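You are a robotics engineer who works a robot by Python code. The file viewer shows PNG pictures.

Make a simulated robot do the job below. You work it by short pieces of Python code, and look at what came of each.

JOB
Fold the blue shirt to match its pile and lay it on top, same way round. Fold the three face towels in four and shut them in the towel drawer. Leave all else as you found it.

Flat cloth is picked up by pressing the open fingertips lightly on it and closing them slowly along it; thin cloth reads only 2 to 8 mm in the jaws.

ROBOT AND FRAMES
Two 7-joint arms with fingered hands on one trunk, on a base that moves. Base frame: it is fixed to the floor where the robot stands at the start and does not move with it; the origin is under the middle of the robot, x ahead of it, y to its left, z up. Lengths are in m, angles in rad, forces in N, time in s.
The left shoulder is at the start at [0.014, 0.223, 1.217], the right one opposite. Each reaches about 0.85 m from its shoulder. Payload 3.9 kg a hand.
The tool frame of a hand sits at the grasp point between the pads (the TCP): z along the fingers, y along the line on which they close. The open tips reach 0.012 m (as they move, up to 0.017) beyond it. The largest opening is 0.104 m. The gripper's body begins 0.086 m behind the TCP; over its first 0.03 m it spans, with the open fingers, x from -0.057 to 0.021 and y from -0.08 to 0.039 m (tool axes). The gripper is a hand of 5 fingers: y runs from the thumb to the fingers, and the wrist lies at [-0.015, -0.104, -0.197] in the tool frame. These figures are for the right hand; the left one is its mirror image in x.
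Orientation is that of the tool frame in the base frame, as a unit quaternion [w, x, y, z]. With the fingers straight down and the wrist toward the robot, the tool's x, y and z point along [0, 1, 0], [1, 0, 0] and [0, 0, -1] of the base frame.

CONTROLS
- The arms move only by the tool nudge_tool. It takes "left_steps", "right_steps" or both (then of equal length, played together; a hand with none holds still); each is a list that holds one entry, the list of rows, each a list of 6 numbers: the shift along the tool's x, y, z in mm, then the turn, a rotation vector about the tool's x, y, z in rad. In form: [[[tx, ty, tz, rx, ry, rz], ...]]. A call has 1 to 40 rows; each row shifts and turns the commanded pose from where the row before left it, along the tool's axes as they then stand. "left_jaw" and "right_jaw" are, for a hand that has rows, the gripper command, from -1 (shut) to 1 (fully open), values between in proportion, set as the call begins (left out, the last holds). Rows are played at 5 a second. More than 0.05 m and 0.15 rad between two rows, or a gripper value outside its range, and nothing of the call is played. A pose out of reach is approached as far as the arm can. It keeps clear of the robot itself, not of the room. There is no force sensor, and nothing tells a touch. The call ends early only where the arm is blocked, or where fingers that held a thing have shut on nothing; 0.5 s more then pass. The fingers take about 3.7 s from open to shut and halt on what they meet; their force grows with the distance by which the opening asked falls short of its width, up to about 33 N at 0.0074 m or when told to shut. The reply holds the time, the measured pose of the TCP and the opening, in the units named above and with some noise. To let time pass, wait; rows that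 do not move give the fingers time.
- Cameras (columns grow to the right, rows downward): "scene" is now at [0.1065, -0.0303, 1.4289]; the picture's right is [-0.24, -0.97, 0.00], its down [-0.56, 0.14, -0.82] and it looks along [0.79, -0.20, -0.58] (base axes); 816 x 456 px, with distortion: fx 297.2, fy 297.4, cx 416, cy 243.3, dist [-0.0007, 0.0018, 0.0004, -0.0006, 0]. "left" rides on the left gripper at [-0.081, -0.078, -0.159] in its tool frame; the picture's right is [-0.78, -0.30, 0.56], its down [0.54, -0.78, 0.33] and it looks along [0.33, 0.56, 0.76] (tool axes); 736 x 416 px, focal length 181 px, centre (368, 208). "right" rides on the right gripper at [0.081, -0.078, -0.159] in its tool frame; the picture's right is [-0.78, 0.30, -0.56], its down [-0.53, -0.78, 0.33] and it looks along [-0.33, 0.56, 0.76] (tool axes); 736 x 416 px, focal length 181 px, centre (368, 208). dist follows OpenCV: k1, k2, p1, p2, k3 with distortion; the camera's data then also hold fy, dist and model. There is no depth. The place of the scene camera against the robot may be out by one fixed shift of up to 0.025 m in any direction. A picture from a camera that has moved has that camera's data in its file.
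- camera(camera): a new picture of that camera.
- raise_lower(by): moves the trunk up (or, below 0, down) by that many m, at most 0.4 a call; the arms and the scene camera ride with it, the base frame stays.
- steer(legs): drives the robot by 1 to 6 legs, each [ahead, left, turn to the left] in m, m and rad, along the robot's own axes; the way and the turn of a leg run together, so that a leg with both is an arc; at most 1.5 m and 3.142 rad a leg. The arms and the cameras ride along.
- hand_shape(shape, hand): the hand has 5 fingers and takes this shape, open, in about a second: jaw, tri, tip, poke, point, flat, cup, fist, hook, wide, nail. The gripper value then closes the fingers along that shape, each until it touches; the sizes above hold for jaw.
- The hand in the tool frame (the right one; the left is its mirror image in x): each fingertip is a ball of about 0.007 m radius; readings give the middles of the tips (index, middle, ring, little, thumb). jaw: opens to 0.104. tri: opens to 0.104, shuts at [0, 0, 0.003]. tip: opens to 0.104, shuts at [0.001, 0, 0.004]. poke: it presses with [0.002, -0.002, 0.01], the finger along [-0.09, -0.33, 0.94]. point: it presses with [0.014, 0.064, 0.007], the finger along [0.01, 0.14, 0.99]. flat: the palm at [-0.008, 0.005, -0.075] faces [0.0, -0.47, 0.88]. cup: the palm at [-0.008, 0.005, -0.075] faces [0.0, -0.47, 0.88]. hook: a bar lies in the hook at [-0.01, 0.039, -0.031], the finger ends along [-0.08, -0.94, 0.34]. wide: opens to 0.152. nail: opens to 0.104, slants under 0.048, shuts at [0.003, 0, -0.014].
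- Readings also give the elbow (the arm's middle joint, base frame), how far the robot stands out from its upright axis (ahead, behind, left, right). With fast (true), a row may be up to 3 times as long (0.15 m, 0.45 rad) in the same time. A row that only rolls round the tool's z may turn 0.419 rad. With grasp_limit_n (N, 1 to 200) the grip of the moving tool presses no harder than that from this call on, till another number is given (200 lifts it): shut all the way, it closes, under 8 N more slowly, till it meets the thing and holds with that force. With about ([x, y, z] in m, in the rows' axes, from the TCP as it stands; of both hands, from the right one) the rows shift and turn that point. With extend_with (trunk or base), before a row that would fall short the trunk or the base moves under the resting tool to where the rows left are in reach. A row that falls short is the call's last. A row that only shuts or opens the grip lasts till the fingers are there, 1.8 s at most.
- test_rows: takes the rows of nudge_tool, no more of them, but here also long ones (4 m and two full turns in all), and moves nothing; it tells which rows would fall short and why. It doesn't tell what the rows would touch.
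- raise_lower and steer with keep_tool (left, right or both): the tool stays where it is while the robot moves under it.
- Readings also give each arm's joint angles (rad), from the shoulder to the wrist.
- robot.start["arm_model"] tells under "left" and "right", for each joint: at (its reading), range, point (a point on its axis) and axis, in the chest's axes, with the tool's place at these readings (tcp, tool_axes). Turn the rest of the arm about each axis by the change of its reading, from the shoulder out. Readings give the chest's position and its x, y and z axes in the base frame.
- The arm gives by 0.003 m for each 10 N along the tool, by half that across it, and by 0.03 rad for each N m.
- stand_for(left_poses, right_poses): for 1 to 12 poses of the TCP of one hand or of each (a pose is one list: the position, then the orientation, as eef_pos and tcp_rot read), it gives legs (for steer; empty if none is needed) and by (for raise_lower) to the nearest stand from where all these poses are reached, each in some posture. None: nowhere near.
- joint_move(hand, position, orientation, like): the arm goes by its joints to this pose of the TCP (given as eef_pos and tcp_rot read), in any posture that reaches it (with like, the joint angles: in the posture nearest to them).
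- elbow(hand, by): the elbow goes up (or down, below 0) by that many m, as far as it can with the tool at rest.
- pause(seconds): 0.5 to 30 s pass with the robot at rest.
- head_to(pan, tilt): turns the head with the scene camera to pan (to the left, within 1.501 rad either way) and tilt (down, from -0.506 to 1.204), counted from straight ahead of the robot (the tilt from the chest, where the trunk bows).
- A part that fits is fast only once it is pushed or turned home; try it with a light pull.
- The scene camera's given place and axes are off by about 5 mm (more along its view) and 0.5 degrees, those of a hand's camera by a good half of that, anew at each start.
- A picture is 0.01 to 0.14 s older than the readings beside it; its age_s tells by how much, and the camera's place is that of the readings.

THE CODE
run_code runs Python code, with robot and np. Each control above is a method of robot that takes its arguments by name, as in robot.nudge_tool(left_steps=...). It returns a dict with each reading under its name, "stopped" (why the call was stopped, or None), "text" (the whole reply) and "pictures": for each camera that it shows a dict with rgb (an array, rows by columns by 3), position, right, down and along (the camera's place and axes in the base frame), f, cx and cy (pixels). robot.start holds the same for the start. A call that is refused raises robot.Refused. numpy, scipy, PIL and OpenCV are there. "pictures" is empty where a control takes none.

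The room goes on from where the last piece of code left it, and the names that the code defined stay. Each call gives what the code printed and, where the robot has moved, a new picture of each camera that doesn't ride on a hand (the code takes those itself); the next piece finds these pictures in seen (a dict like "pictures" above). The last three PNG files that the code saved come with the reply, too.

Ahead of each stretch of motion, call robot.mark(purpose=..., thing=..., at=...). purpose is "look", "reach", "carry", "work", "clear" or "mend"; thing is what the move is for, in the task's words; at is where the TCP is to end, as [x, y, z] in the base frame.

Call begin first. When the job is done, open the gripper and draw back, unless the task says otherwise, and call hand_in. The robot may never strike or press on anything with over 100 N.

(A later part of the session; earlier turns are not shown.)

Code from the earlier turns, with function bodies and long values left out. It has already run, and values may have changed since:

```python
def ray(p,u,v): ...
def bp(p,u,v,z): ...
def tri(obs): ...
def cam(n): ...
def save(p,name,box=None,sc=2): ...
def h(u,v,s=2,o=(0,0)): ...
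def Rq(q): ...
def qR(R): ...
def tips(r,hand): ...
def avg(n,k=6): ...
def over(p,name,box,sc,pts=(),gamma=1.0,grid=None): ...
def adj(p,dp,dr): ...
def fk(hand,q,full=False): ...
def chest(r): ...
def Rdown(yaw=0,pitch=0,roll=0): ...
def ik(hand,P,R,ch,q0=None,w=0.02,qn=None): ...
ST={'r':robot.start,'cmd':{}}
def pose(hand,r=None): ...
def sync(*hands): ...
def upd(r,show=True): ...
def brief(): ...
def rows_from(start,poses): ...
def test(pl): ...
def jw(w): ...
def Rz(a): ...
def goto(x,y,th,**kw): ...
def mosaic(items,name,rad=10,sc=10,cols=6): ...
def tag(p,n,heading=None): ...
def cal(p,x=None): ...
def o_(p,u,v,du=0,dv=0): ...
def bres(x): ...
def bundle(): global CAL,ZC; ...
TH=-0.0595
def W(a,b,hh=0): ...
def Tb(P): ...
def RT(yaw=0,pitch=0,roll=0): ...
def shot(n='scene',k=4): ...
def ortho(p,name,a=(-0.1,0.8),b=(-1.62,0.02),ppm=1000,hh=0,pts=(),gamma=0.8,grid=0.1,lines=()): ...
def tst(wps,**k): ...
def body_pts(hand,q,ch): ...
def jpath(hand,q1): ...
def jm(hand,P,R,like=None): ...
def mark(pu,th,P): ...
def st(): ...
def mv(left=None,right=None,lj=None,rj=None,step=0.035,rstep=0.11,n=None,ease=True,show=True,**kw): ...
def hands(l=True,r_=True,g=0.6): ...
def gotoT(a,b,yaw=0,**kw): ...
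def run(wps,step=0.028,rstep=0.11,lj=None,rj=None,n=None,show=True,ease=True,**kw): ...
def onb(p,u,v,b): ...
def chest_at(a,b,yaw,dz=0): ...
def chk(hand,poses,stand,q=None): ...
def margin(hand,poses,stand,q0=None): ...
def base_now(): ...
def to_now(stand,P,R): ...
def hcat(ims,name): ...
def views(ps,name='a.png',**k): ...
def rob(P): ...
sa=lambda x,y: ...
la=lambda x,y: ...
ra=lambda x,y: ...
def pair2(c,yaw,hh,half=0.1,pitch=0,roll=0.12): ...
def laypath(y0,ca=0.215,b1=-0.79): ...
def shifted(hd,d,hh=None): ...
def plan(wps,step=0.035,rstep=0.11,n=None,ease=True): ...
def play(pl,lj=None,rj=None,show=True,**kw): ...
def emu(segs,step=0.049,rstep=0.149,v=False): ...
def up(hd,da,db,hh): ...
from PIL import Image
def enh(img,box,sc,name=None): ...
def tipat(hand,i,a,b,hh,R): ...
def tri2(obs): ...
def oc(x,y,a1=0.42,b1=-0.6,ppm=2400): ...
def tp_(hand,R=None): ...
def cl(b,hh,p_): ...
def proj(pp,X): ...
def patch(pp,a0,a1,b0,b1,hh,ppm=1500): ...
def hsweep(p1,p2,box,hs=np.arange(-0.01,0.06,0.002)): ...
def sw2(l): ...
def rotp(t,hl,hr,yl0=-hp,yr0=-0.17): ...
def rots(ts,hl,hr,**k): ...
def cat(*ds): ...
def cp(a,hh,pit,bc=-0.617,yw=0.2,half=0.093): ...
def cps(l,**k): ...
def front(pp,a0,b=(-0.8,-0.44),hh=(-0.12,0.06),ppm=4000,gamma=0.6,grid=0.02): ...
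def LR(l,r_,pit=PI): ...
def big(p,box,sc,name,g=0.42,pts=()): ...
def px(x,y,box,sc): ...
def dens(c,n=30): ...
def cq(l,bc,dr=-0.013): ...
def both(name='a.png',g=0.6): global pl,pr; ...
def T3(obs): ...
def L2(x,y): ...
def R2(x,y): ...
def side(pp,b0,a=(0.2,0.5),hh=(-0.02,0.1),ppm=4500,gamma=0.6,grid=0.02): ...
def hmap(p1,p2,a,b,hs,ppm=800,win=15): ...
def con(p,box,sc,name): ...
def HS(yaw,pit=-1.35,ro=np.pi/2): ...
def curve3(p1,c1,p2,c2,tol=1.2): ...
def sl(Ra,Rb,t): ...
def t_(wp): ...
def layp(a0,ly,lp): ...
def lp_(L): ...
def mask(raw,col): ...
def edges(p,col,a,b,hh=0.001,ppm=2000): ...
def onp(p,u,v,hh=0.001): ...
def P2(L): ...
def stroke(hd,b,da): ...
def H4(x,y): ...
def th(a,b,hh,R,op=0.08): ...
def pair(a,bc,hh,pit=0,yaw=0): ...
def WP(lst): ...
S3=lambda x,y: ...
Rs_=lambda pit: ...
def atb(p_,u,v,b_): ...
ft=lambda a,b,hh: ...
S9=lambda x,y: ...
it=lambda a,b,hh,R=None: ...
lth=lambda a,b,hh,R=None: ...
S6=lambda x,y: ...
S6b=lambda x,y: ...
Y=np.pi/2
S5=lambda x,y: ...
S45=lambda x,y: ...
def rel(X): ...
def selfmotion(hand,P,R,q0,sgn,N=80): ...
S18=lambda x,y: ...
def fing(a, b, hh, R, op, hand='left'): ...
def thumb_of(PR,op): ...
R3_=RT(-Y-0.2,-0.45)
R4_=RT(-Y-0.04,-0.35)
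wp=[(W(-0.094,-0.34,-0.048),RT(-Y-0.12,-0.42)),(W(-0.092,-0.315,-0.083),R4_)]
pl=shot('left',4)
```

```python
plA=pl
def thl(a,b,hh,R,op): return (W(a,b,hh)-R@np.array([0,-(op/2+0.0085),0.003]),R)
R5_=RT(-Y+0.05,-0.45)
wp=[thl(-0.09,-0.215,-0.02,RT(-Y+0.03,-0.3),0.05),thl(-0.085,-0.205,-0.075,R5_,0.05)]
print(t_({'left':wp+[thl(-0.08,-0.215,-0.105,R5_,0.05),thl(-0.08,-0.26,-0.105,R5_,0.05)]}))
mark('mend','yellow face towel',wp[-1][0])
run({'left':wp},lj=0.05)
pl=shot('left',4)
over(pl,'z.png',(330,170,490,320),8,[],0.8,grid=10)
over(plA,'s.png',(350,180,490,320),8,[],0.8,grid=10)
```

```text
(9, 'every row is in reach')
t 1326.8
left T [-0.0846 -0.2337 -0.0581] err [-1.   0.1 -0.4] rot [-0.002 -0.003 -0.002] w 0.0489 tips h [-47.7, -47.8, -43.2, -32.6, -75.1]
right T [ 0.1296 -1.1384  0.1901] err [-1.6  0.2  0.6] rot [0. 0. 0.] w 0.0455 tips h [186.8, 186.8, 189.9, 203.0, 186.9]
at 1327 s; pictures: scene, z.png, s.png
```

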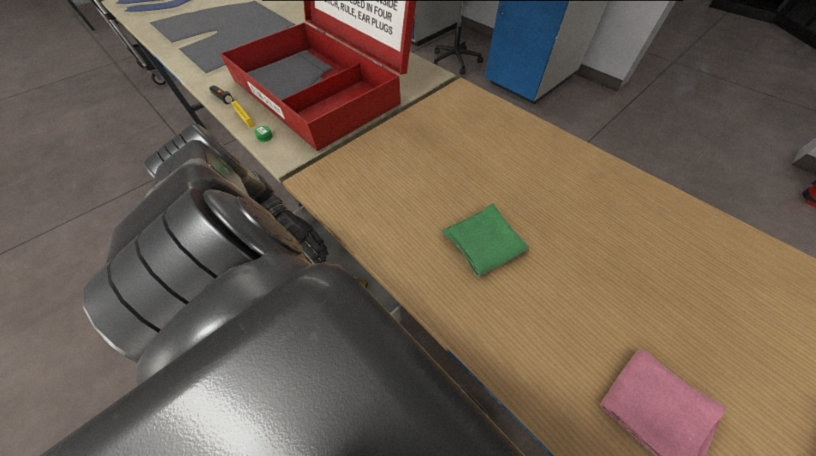

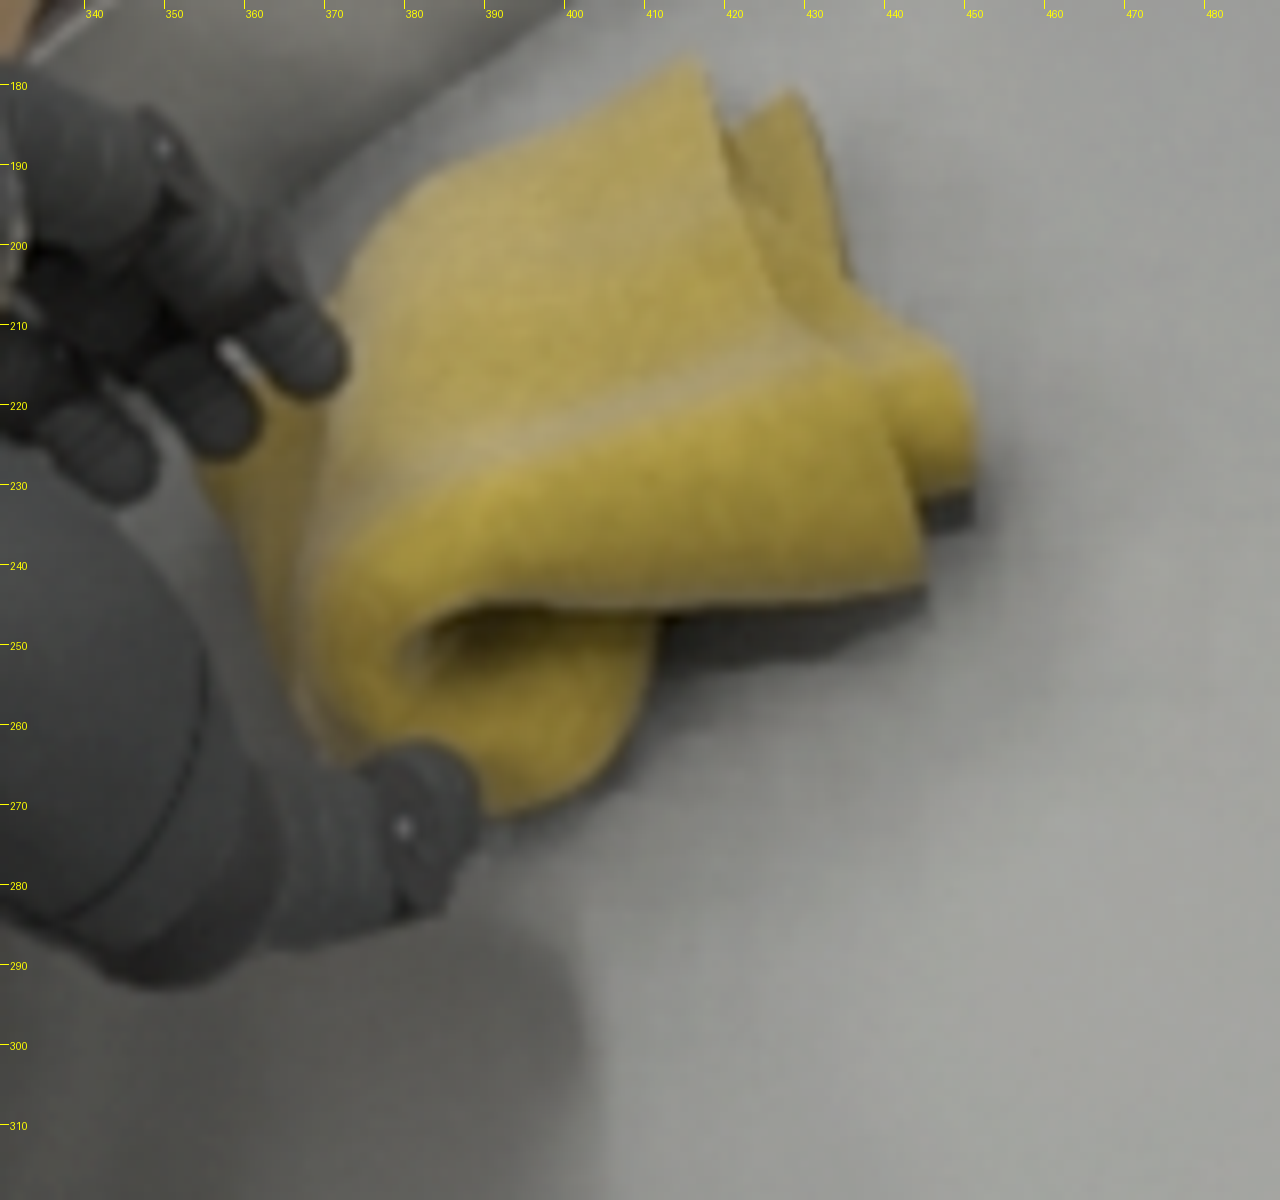

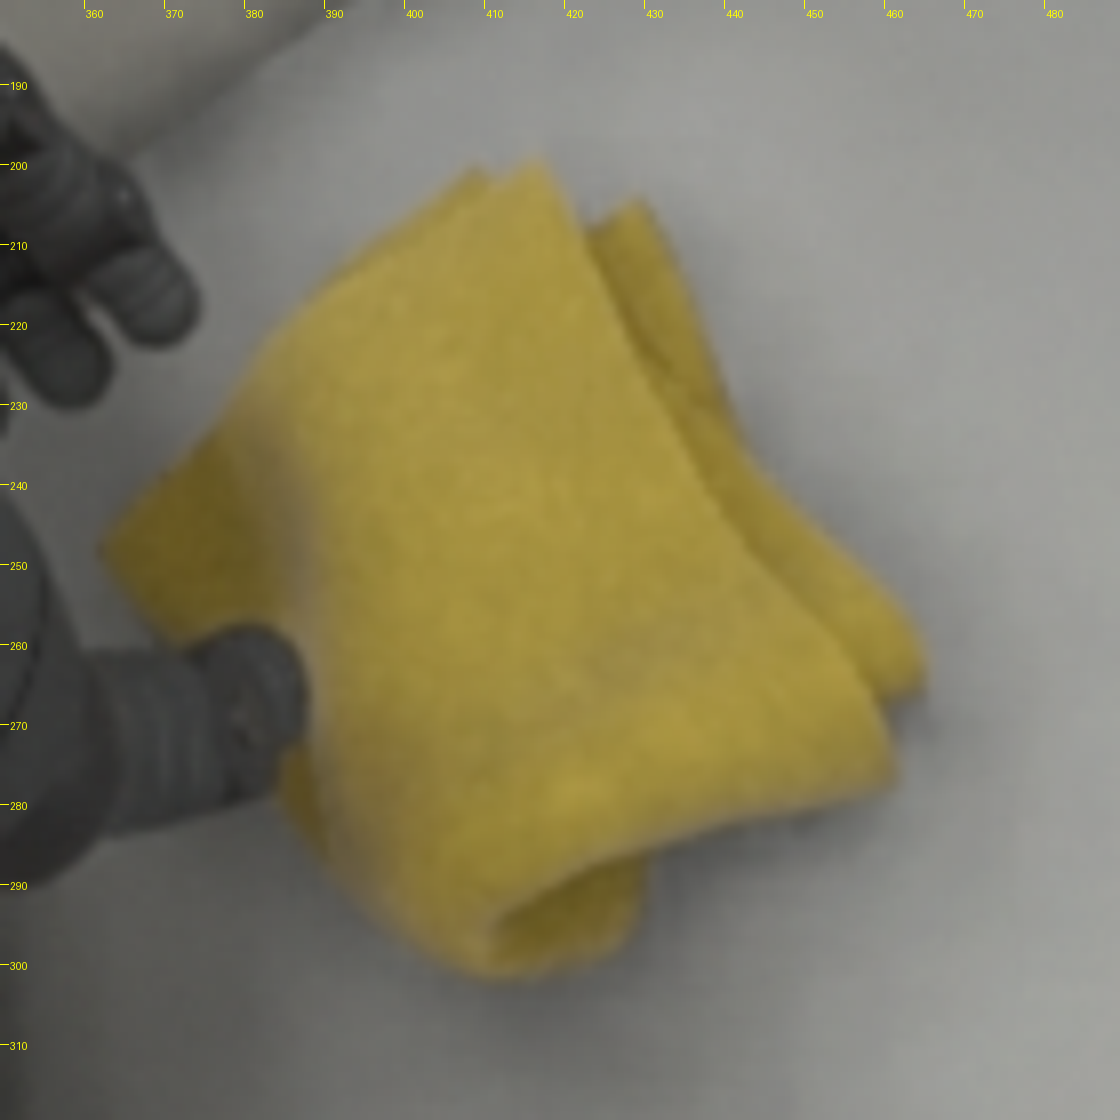

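```python
print('C inner',T3([(plA,410.5,297),(pl,381,252)]))
print('near end',T3([(plA,461.5,278),(pl,445,242.5)]))
print('inner roll end',T3([(plA,465,265),(pl,451.5,230)]))
print('tuck left',T3([(plA,426,298),(pl,405,266)]),T3([(plA,413,302),(pl,390,272)]))
print('top corner',T3([(plA,417,199.5),(pl,416,177)]))
for x in curve3(plA,[(450,280),(440,282),(430,285),(420,289),(413,293)],pl,[(445,242.5),(425,245),(405,245.5),(392,244.5),(384,247),(380,252)]): print(x)
for x in curve3(plA,[(362,248),(369,259),(385,278),(390,287),(398,295)],pl,[(353,224),(359,238),(364,255),(369,265),(375,270)]): print(x)
```

```text
C inner (array([-0.076, -0.24 , -0.085]), [[1.2, -0.9], [-1.6, 0.8]])
near end (array([-0.143, -0.243, -0.12 ]), [[-0.3, 0.2], [0.4, -0.2]])
inner roll end (array([-0.156, -0.257, -0.122]), [[-0.7, 0.3], [0.8, -0.4]])
tuck left (array([-0.085, -0.238, -0.122]), [[1.3, -0.9], [-1.8, 0.8]]) (array([-0.062, -0.24 , -0.123]), [[1.1, -0.9], [-1.6, 0.8]])
top corner (array([-0.146, -0.394, -0.111]), [[-0.2, 0.1], [0.2, -0.1]])
((450, 280), [-0.128, -0.245, -0.116], 0.4)
((440, 282), [-0.116, -0.247, -0.11], 0.6)
((430, 285), [-0.103, -0.247, -0.1], 0.2)
((420, 289), [-0.091, -0.244, -0.086], 0.2)
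((413, 293), [-0.079, -0.243, -0.086], 0.0)
((362, 248), [0.001, -0.366, -0.111], 0.0)
((369, 259), [0.008, -0.35, -0.14], 0.0)
((385, 278), [-0.047, -0.277, -0.079], 0.0)
((390, 287), [-0.047, -0.264, -0.086], 0.0)
((398, 295), [-0.068, -0.242, -0.059], 0.0)
at 1327 s; pictures: none, as the robot has not moved
```

```python
wp=[thl(-0.088,-0.215,-0.098,R5_,0.05),thl(-0.088,-0.232,-0.104,R5_,0.05)]
run({'left':wp},n=4)
pl=shot('left',4)
over(pl,'z.png',(310,170,490,320),7.5,[],0.8,grid=10)
```

```text
t 1328.0
left T [-0.087  -0.2613 -0.0866] err [-0.5 -0.5  0.1] rot [ 0.002 -0.003 -0.002] w 0.0489 tips h [-76.4, -76.4, -71.9, -61.2, -103.5]
right T [ 0.1296 -1.1386  0.19  ] err [-1.6  0.   0.5] rot [0. 0. 0.] w 0.0455 tips h [186.7, 186.7, 189.8, 202.9, 186.8]
at 1328 s; pictures: scene, z.png
```

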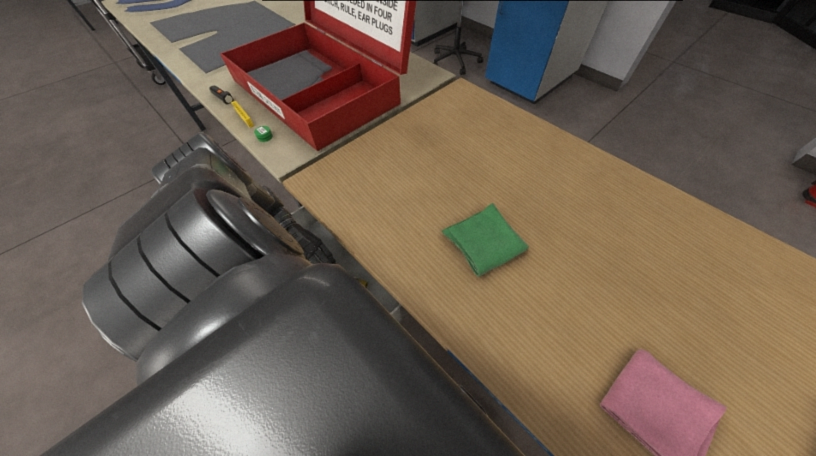

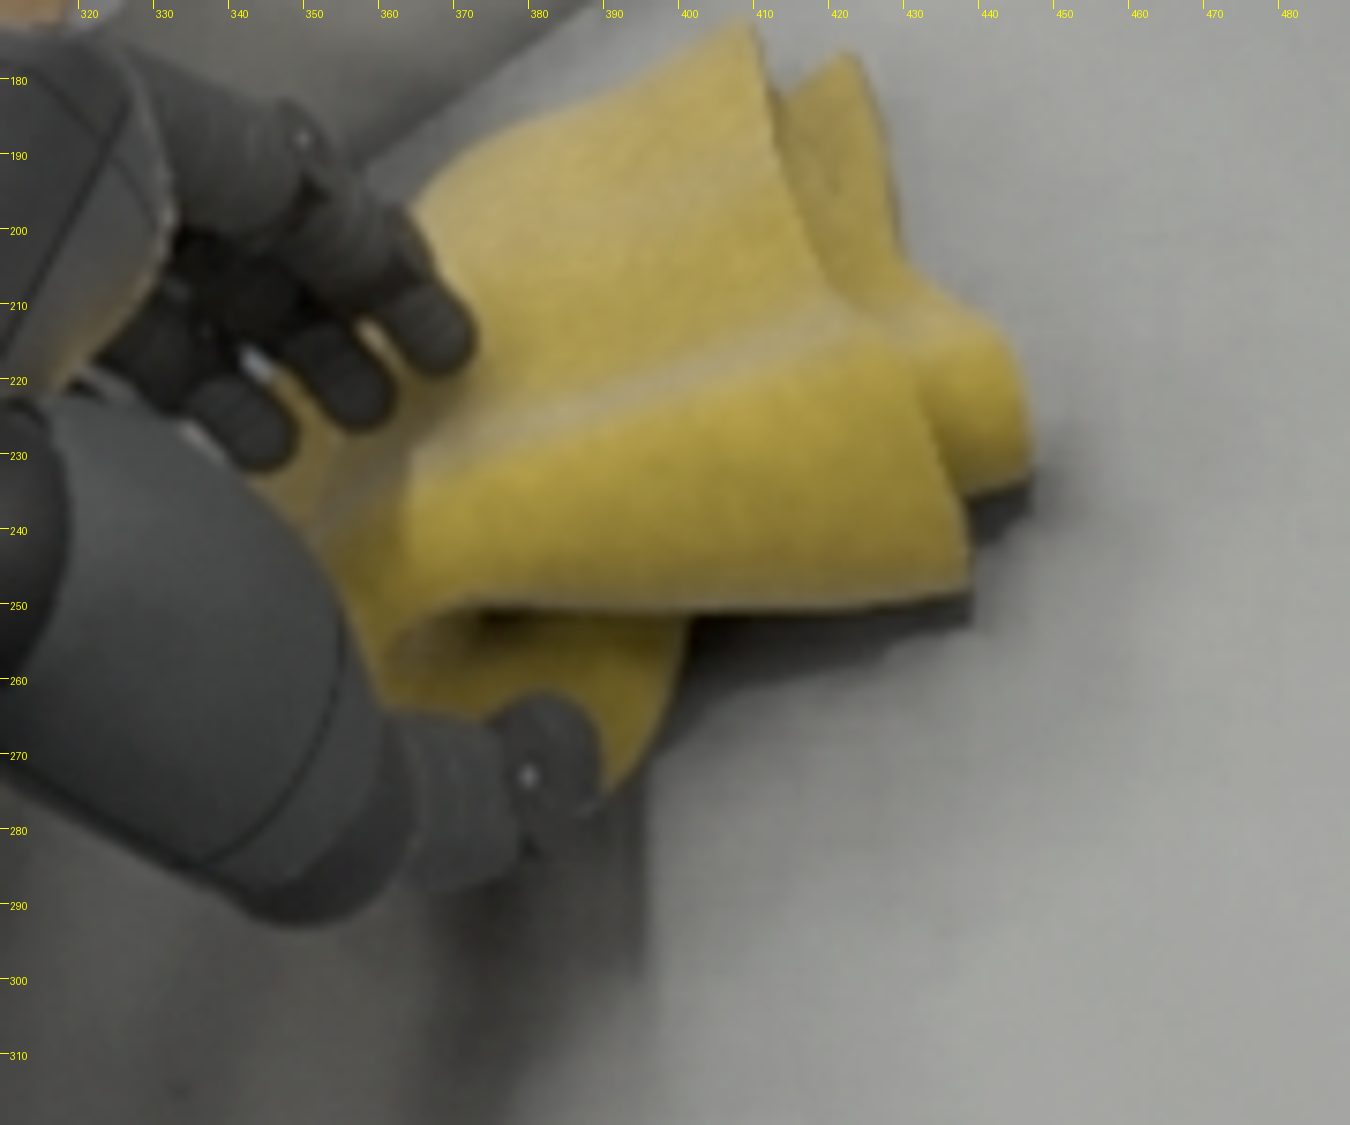

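```python
plB=pl
for q in [(378,250),(385,250),(370,251),(378,232),(378,256),(385,275)]:
    o=np.array(pl['position']); dd=ray(pl,*q); out=[]
    for bb in (-0.24,-0.25,-0.26):
        s=(bb-Tb(o)[1])/((Rz(-TH)@dd)[1]); out.append(np.round(Tb(o+dd*s),3).tolist())
    print(q,out)
for x in curve3(plA,[(440,282),(430,285),(425,287),(420,289),(413,293)],pl,[(439,248.5),(420,250.5),(400,251),(385,250),(372,249.5),(365,252),(360,257)]): print(x)
```

```text
(378, 250) [[-0.098, -0.24, -0.084], [-0.091, -0.25, -0.093], [-0.085, -0.26, -0.102]]
(385, 250) [[-0.103, -0.24, -0.088], [-0.097, -0.25, -0.097], [-0.091, -0.26, -0.107]]
(370, 251) [[-0.091, -0.24, -0.08], [-0.084, -0.25, -0.089], [-0.077, -0.26, -0.098]]
(378, 232) [[-0.112, -0.24, -0.065], [-0.106, -0.25, -0.073], [-0.101, -0.26, -0.081]]
(378, 256) [[-0.093, -0.24, -0.09], [-0.086, -0.25, -0.1], [-0.079, -0.26, -0.11]]
(385, 275) [[-0.08, -0.24, -0.119], [-0.072, -0.25, -0.132], [-0.064, -0.26, -0.144]]
((440, 282), [-0.116, -0.247, -0.11], 0.4)
((430, 285), [-0.103, -0.246, -0.098], 0.3)
((425, 287), [-0.098, -0.245, -0.09], 0.0)
((420, 289), [-0.092, -0.244, -0.083], 0.0)
((413, 293), [-0.081, -0.242, -0.081], 0.1)
at 1328 s; pictures: none, as the robot has not moved
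```

```python
P0,R0=ST['cmd']['left']; T0=Tb(P0)
mv(left=[(W(T0[0],T0[1]-0.008,T0[2]-0.003),R0)],n=8,ease=False,lj=0.007)
pl=shot('left',3); A=over(pl,None,(310,150,490,330),4.1,[],0.8)
run({'left':[(W(T0[0]-0.003,T0[1]-0.022,T0[2]+0.055),R0)]},n=6)
pl=shot('left',3); B=over(pl,None,(310,150,490,330),4.1,[],0.8)
M=Image.new('RGB',(1500,740)); M.paste(A,(0,0)); M.paste(B,(750,0)); M.save('z.png')
print(ST['r']['left_fingertips'])
```

```text
t 1330.1
left T [-0.0865 -0.2683 -0.0895] err [0.1 0.5 0.2] rot [ 0.002 -0.003 -0.002] w 0.0057 tips h [-89.7, -88.4, -88.7, -76.1, -97.8]
right T [ 0.1296 -1.1386  0.19  ] err [-1.6  0.   0.5] rot [0. 0. 0.] w 0.0455 tips h [186.7, 186.7, 189.8, 202.9, 186.8]
t 1331.9
left T [-0.09   -0.2825 -0.0317] err [-0.4  0.3  0. ] rot [-0.002  0.001 -0.003] w 0.0042 tips h [-31.8, -30.6, -31.4, -18.5, -42.3]
right T [ 0.1297 -1.1385  0.19  ] err [-1.5  0.1  0.5] rot [0. 0. 0.] w 0.0455 tips h [186.7, 186.7, 189.8, 202.9, 186.8]
[[-0.0054, 0.0094, 0.0047], [0.0115, 0.0124, 0.0048], [0.0276, 0.0042, 0.0017], [0.0416, 0.0054, -0.0121], [0.0002, -0.0161, 0.004]]
at 1332 s; pictures: scene, z.png
```

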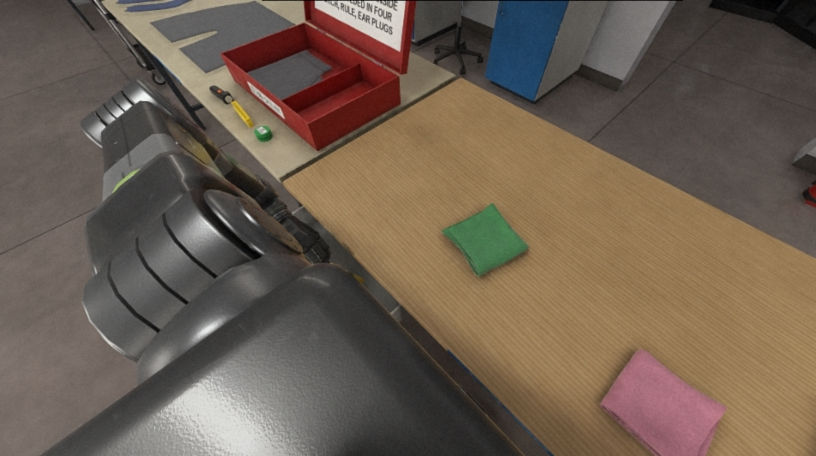

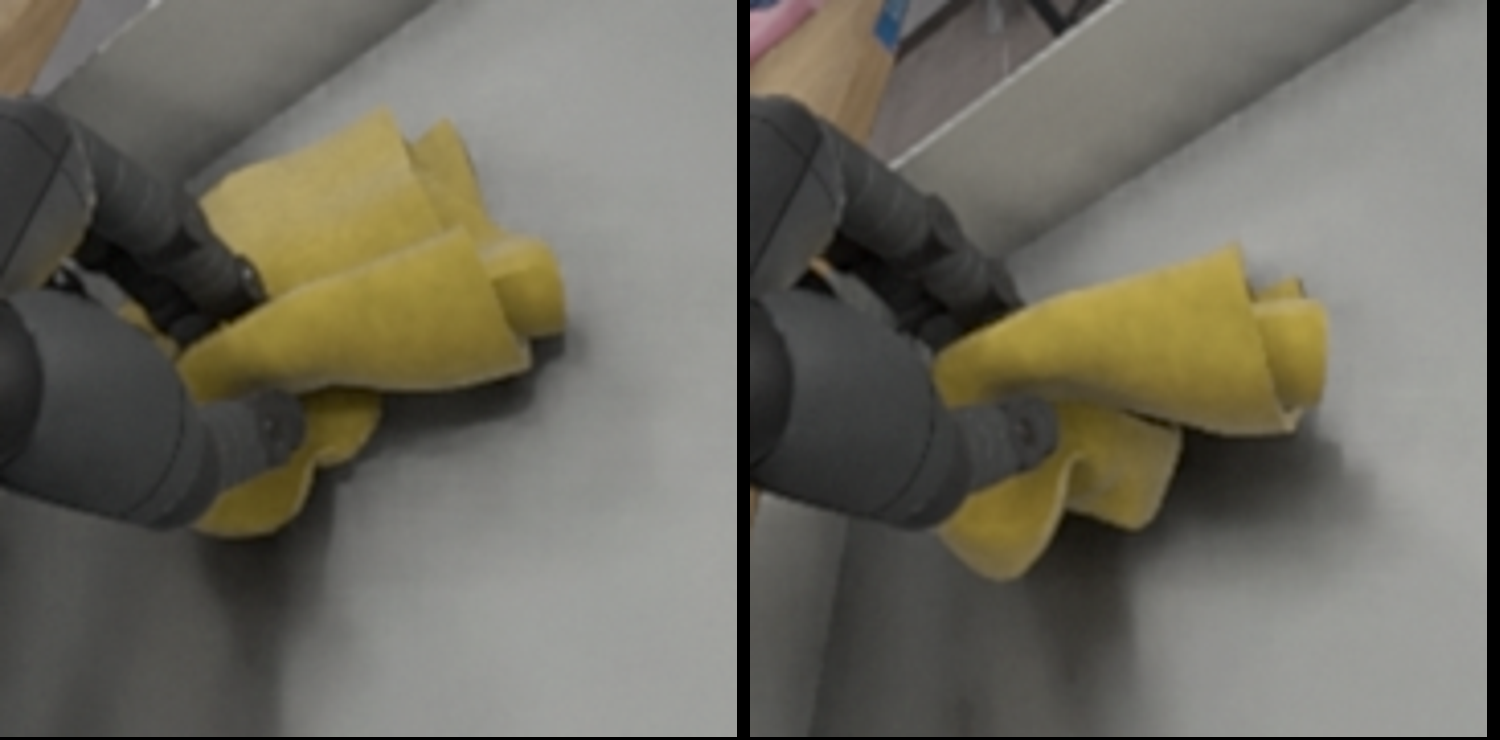

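```python
pl=shot('left',6); plC=pl
over(pl,'z.png',(320,190,470,320),9.5,[],0.65,grid=10)
p=shot('scene',6); over(p,'s.png',(290,215,410,325),10,[],0.6,grid=10)
```

```text
at 1332 s; pictures: z.png, s.png
```

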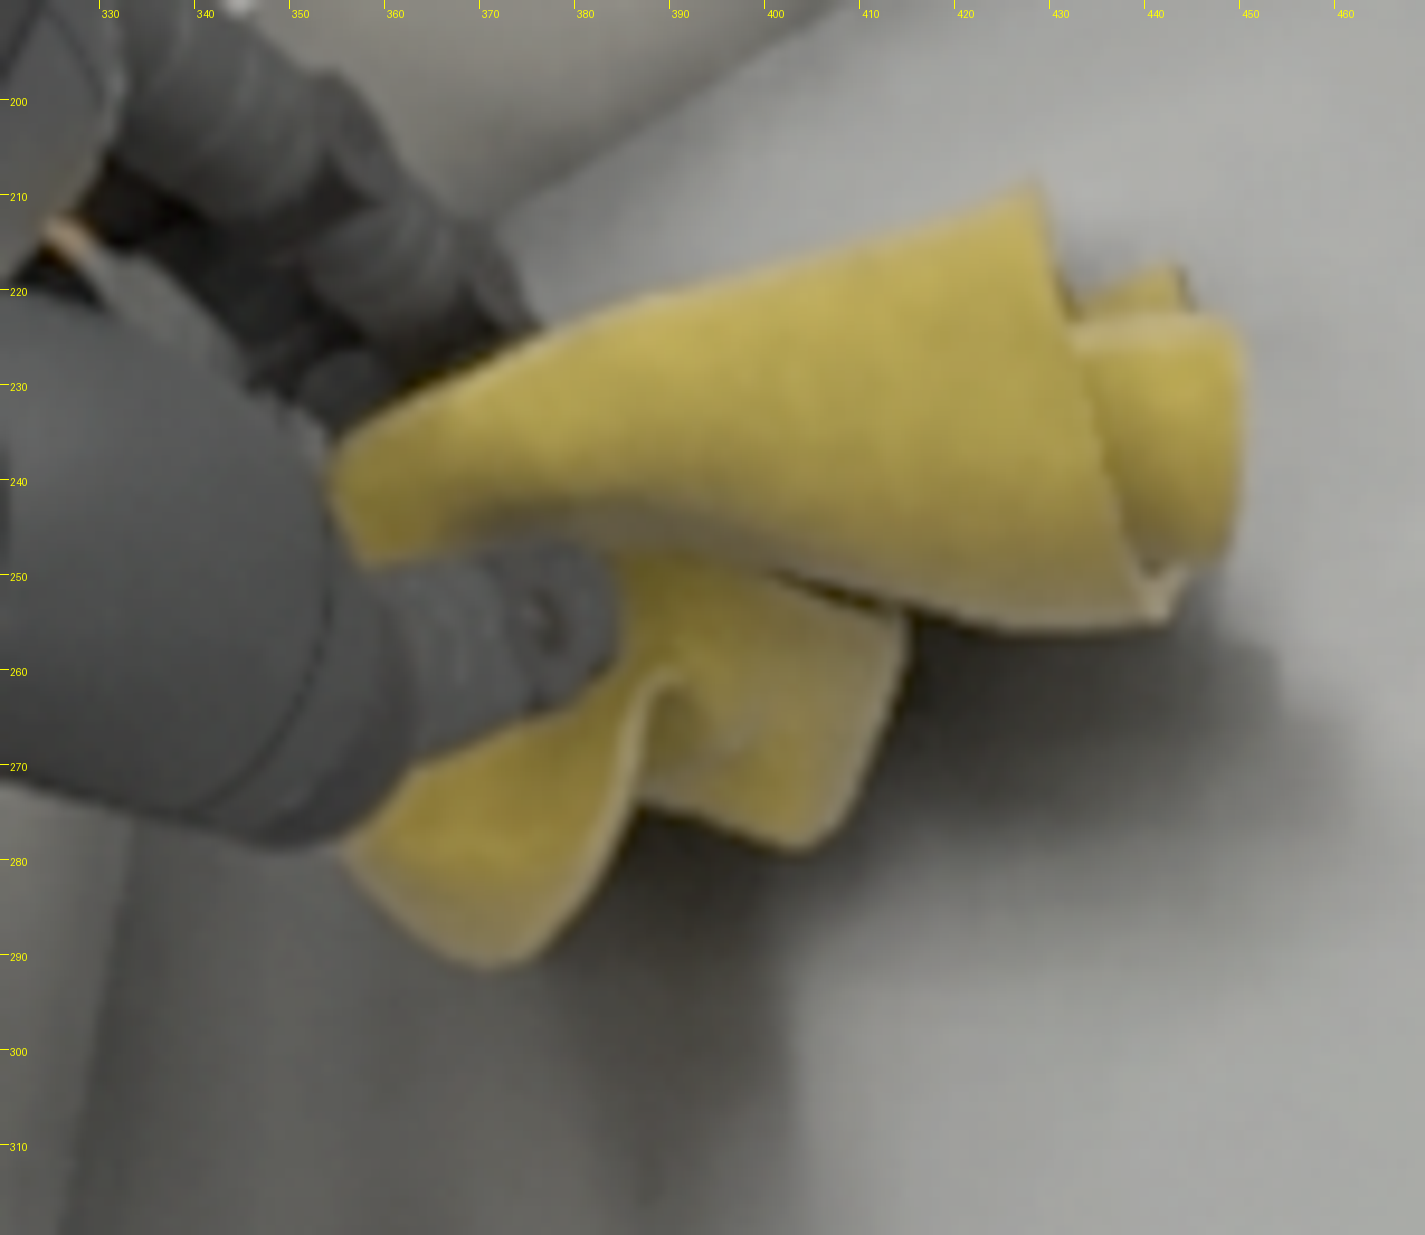

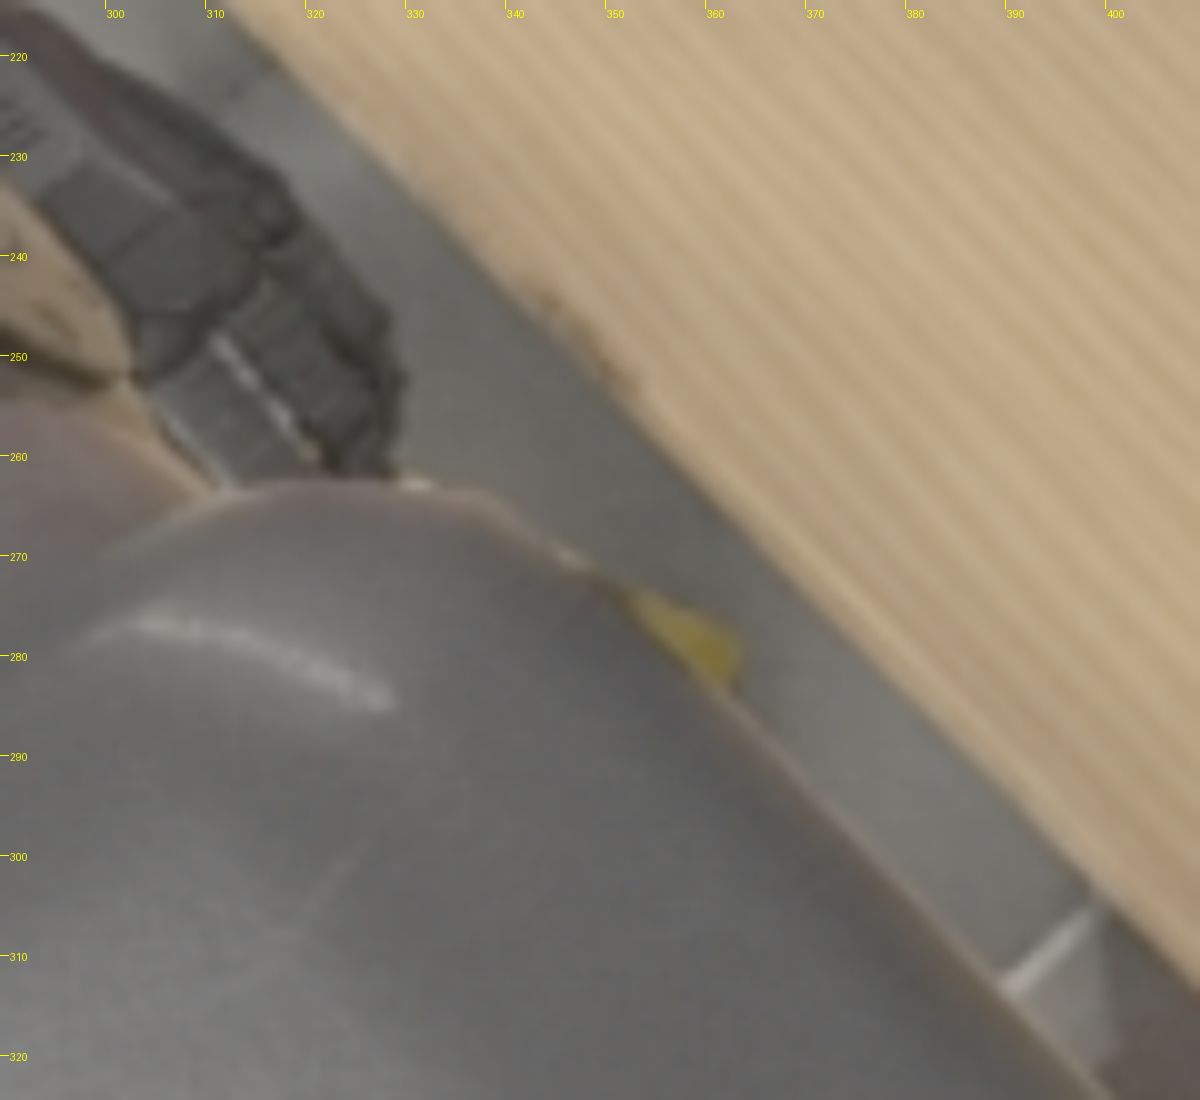

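```python
Rt=RT(-Y-0.05,-0.42)
wp=[(W(-0.14,-0.283,-0.034),RT(-Y,-0.44)),(W(-0.20,-0.278,-0.052),Rt)]
print(t_({'left':wp+[(W(-0.235,-0.265,-0.09),Rt)]}))
mark('mend','yellow face towel',wp[-1][0])
run({'left':wp},n=7)
pl=shot('left',4)
over(pl,'z.png',(300,160,480,320),7.5,[],0.65,grid=10)
```

```text
(8, 'every row is in reach')
t 1333.8
left T [-0.2007 -0.2774 -0.0521] err [-0.7  0.6 -0.1] rot [ 0.001  0.003 -0.002] w 0.0044 tips h [-52.5, -50.3, -50.5, -39.0, -62.0]
right T [ 0.1296 -1.1385  0.19  ] err [-1.6  0.1  0.5] rot [0. 0. 0.] w 0.0455 tips h [186.7, 186.7, 189.8, 202.9, 186.8]
at 1334 s; pictures: scene, z.png
```

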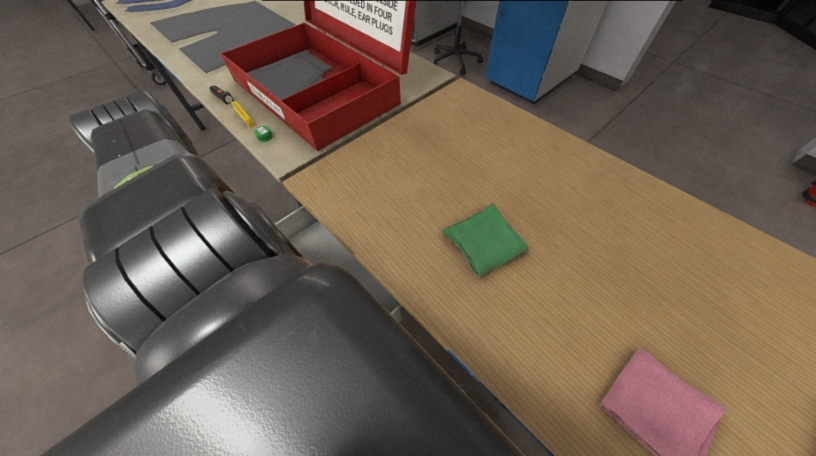

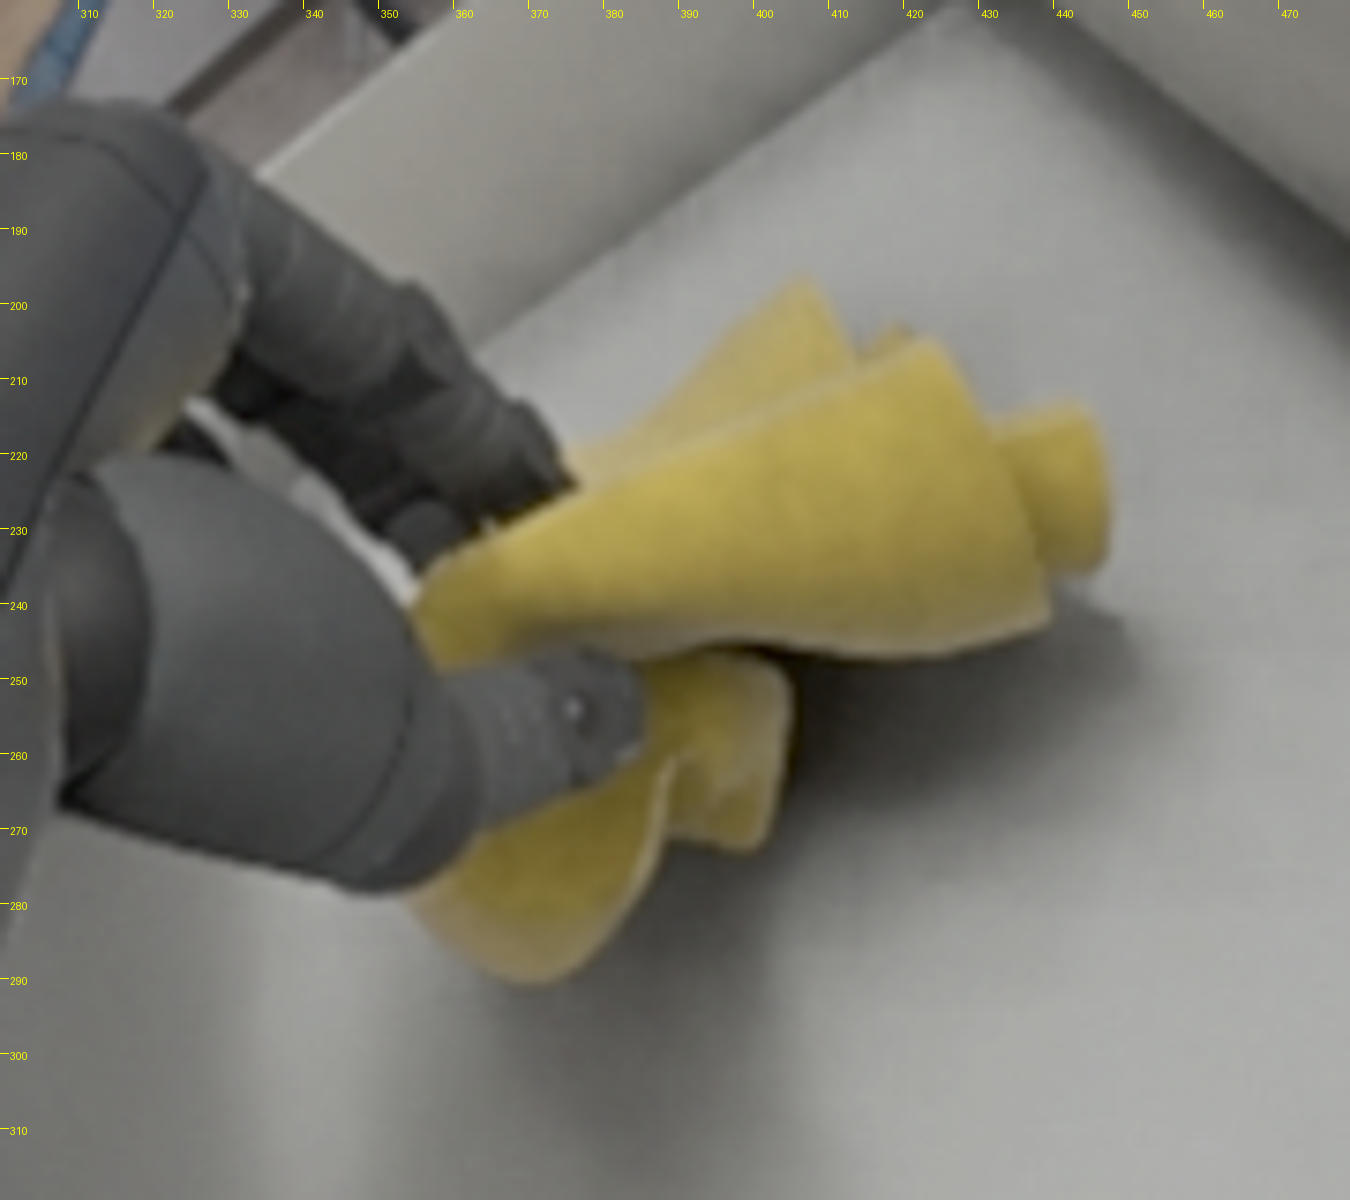

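```python
run({'left':[(W(-0.228,-0.272,-0.088),Rt)]},n=4,show=False)
mv(left=[(W(-0.228,-0.270,-0.081),Rt)],n=6,ease=False,lj=0.04,show=False)
run({'left':[(W(-0.226,-0.243,-0.07),Rt),(W(-0.20,-0.225,-0.035),RT(-Y,-0.3)),(W(-0.16,-0.225,-0.005),RT(-Y,-0.2))]},n=7)
pl=shot('left',4); plD=pl
over(pl,'z.png',(330,130,530,330),6.5,[],0.7,grid=10)
ortho(pl,'o.png',a=(-0.35,0.0),b=(-0.5,-0.1),ppm=2500,hh=-0.116,grid=0.05)
```

```text
t 1338.6
left T [-0.1599 -0.2242 -0.0047] err [0.1 0.8 0.3] rot [-0.002  0.002 -0.001] w 0.039 tips h [-2.6, -3.6, 1.3, 12.6, -13.1]
right T [ 0.1296 -1.1385  0.1899] err [-1.6  0.1  0.4] rot [0. 0. 0.] w 0.0455 tips h [186.6, 186.6, 189.7, 202.8, 186.7]
at 1339 s; pictures: scene, z.png, o.png
```

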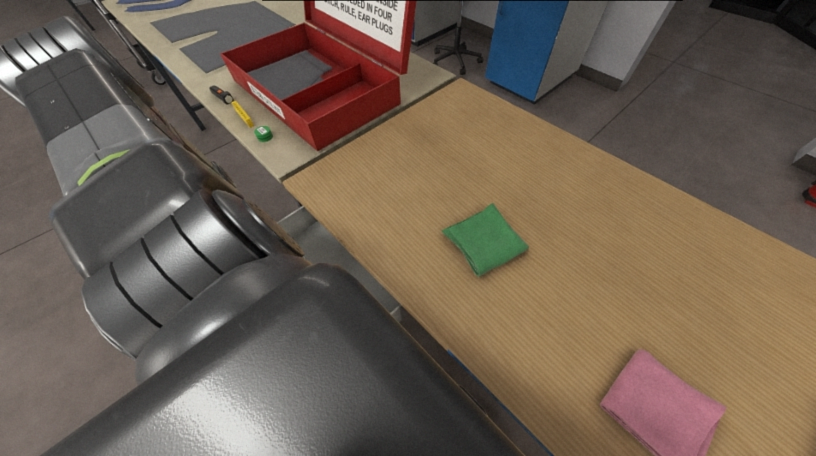

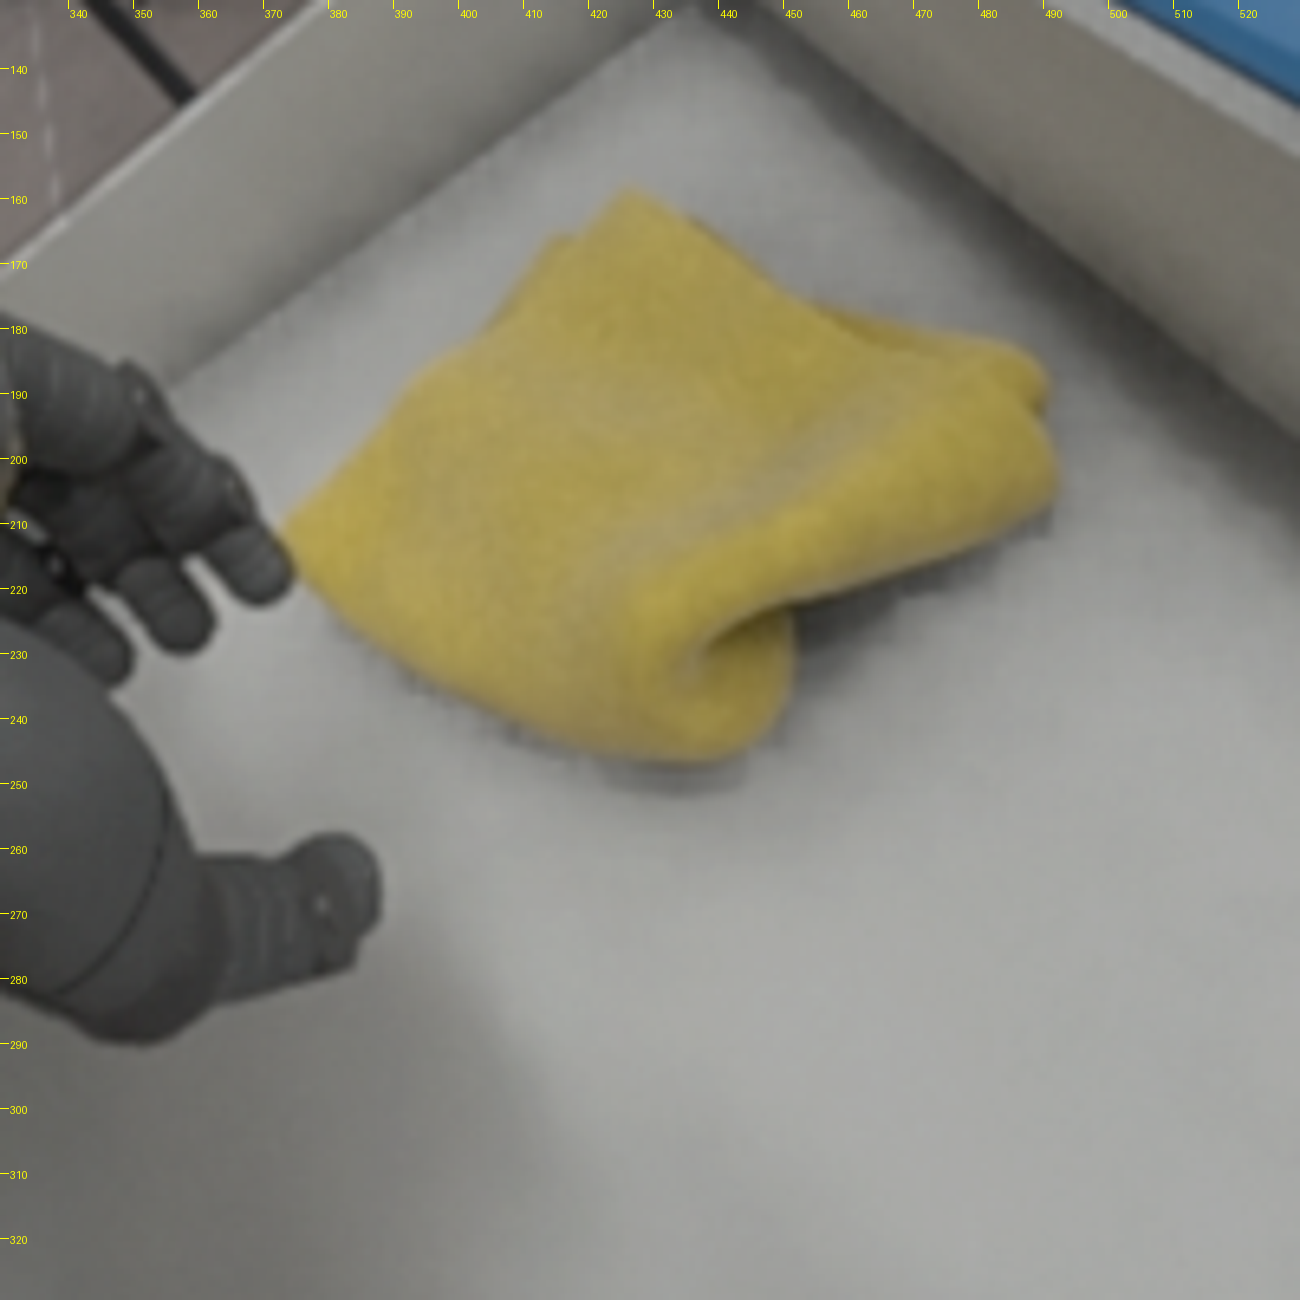

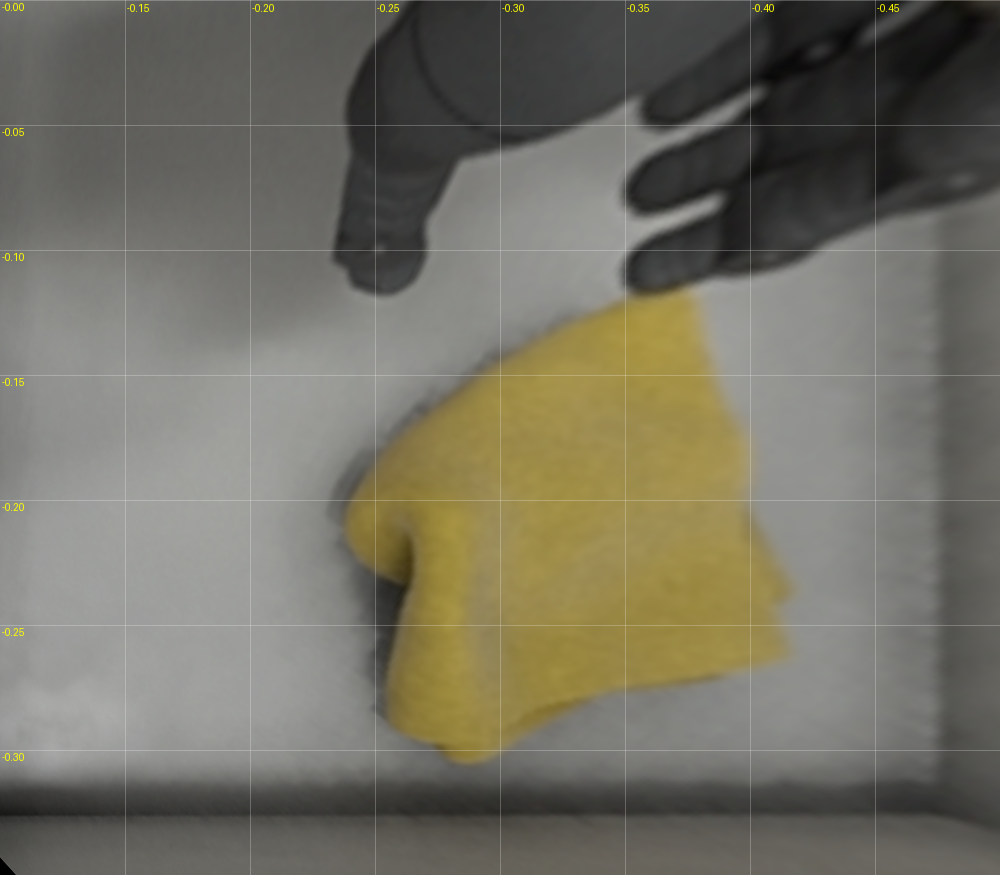

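```python
brief()
for yw in (-2.3,-2.6,-2.9):
    wp=[(W(-0.15,-0.25,-0.02),RT((-Y+yw)/2,-0.25)),(W(-0.14,-0.275,-0.05),RT(yw,-0.3)),(W(-0.165,-0.285,-0.11),RT(yw,-0.2))]
    P_,R_=wp[1]
    print(yw,t_({'left':wp}),'wrist',Tb(P_+R_@[0.015,-0.104,-0.197]),'cam',Tb(P_+R_@[-0.081,-0.078,-0.159]))
```

```text
t 1338.6 stopped None base [0.4515, -0.9328, -0.062] chest [0.4247, -0.932, 1.2183] out [0.39, 0.35, 0.73, 0.61]
  left [0.5167, -0.403, 0.7793] w 0.039 err [0.2 0.8 0.3] q [0.223, 1.658, -1.648, 1.299, -0.099, 1.211, 0.134] el [0.498, -0.385, 1.226]
  right [0.7513, -1.3329, 0.9739] w 0.0455 err [-1.6  0.2  0.4] q [0.841, 1.794, -1.108, 2.133, 1.874, -0.667, -0.517] el [0.397, -1.478, 1.262]
-2.3 (12, 'every row is in reach') wrist [-0.0238 -0.1675  0.1075] cam [-0.1194 -0.1304  0.0788]
-2.6 (15, 'every row is in reach') wrist [ 0.0028 -0.2066  0.1075] cam [-0.0776 -0.143   0.0788]
-2.9 (18, 'every row is in reach') wrist [ 0.0166 -0.2519  0.1075] cam [-0.0414 -0.1673  0.0788]
at 1339 s; pictures: scene
```

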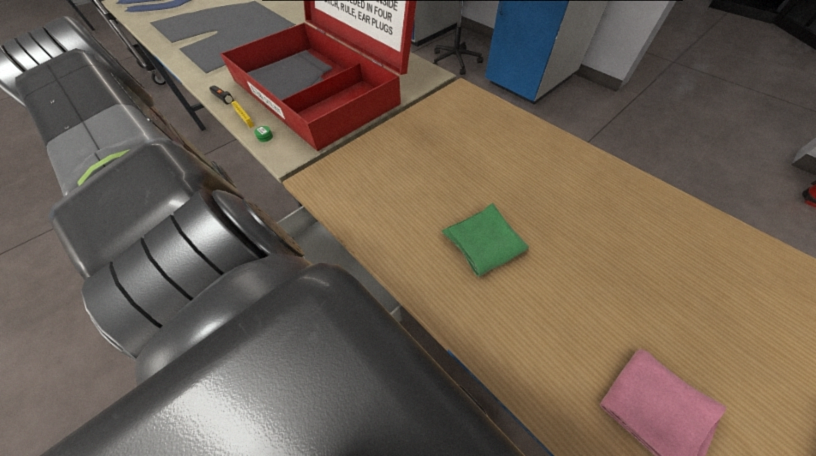

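```python
Rf=RT(-2.55,-0.25)
wp=[(W(-0.15,-0.25,-0.025),RT(-2.05,-0.23)),(W(-0.15,-0.275,-0.05),Rf)]
mark('mend','yellow face towel',wp[-1][0])
run({'left':wp},rstep=0.135)
pl=shot('left',5); plE=pl
over(pl,'z.png',(290,140,490,320),6.5,[],0.7,grid=10)
ortho(pl,'o.png',a=(-0.35,0.0),b=(-0.5,-0.1),ppm=2500,hh=-0.116,grid=0.05)
```

```text
t 1340.9
left T [-0.1497 -0.2751 -0.0502] err [ 0.3 -0.1 -0.2] rot [-0.001  0.001 -0.003] w 0.039 tips h [-46.8, -47.8, -42.7, -31.5, -59.8]
right T [ 0.1296 -1.1386  0.19  ] err [-1.6  0.   0.5] rot [0. 0. 0.] w 0.0455 tips h [186.7, 186.7, 189.8, 202.9, 186.8]
at 1341 s; pictures: scene, z.png, o.png
```

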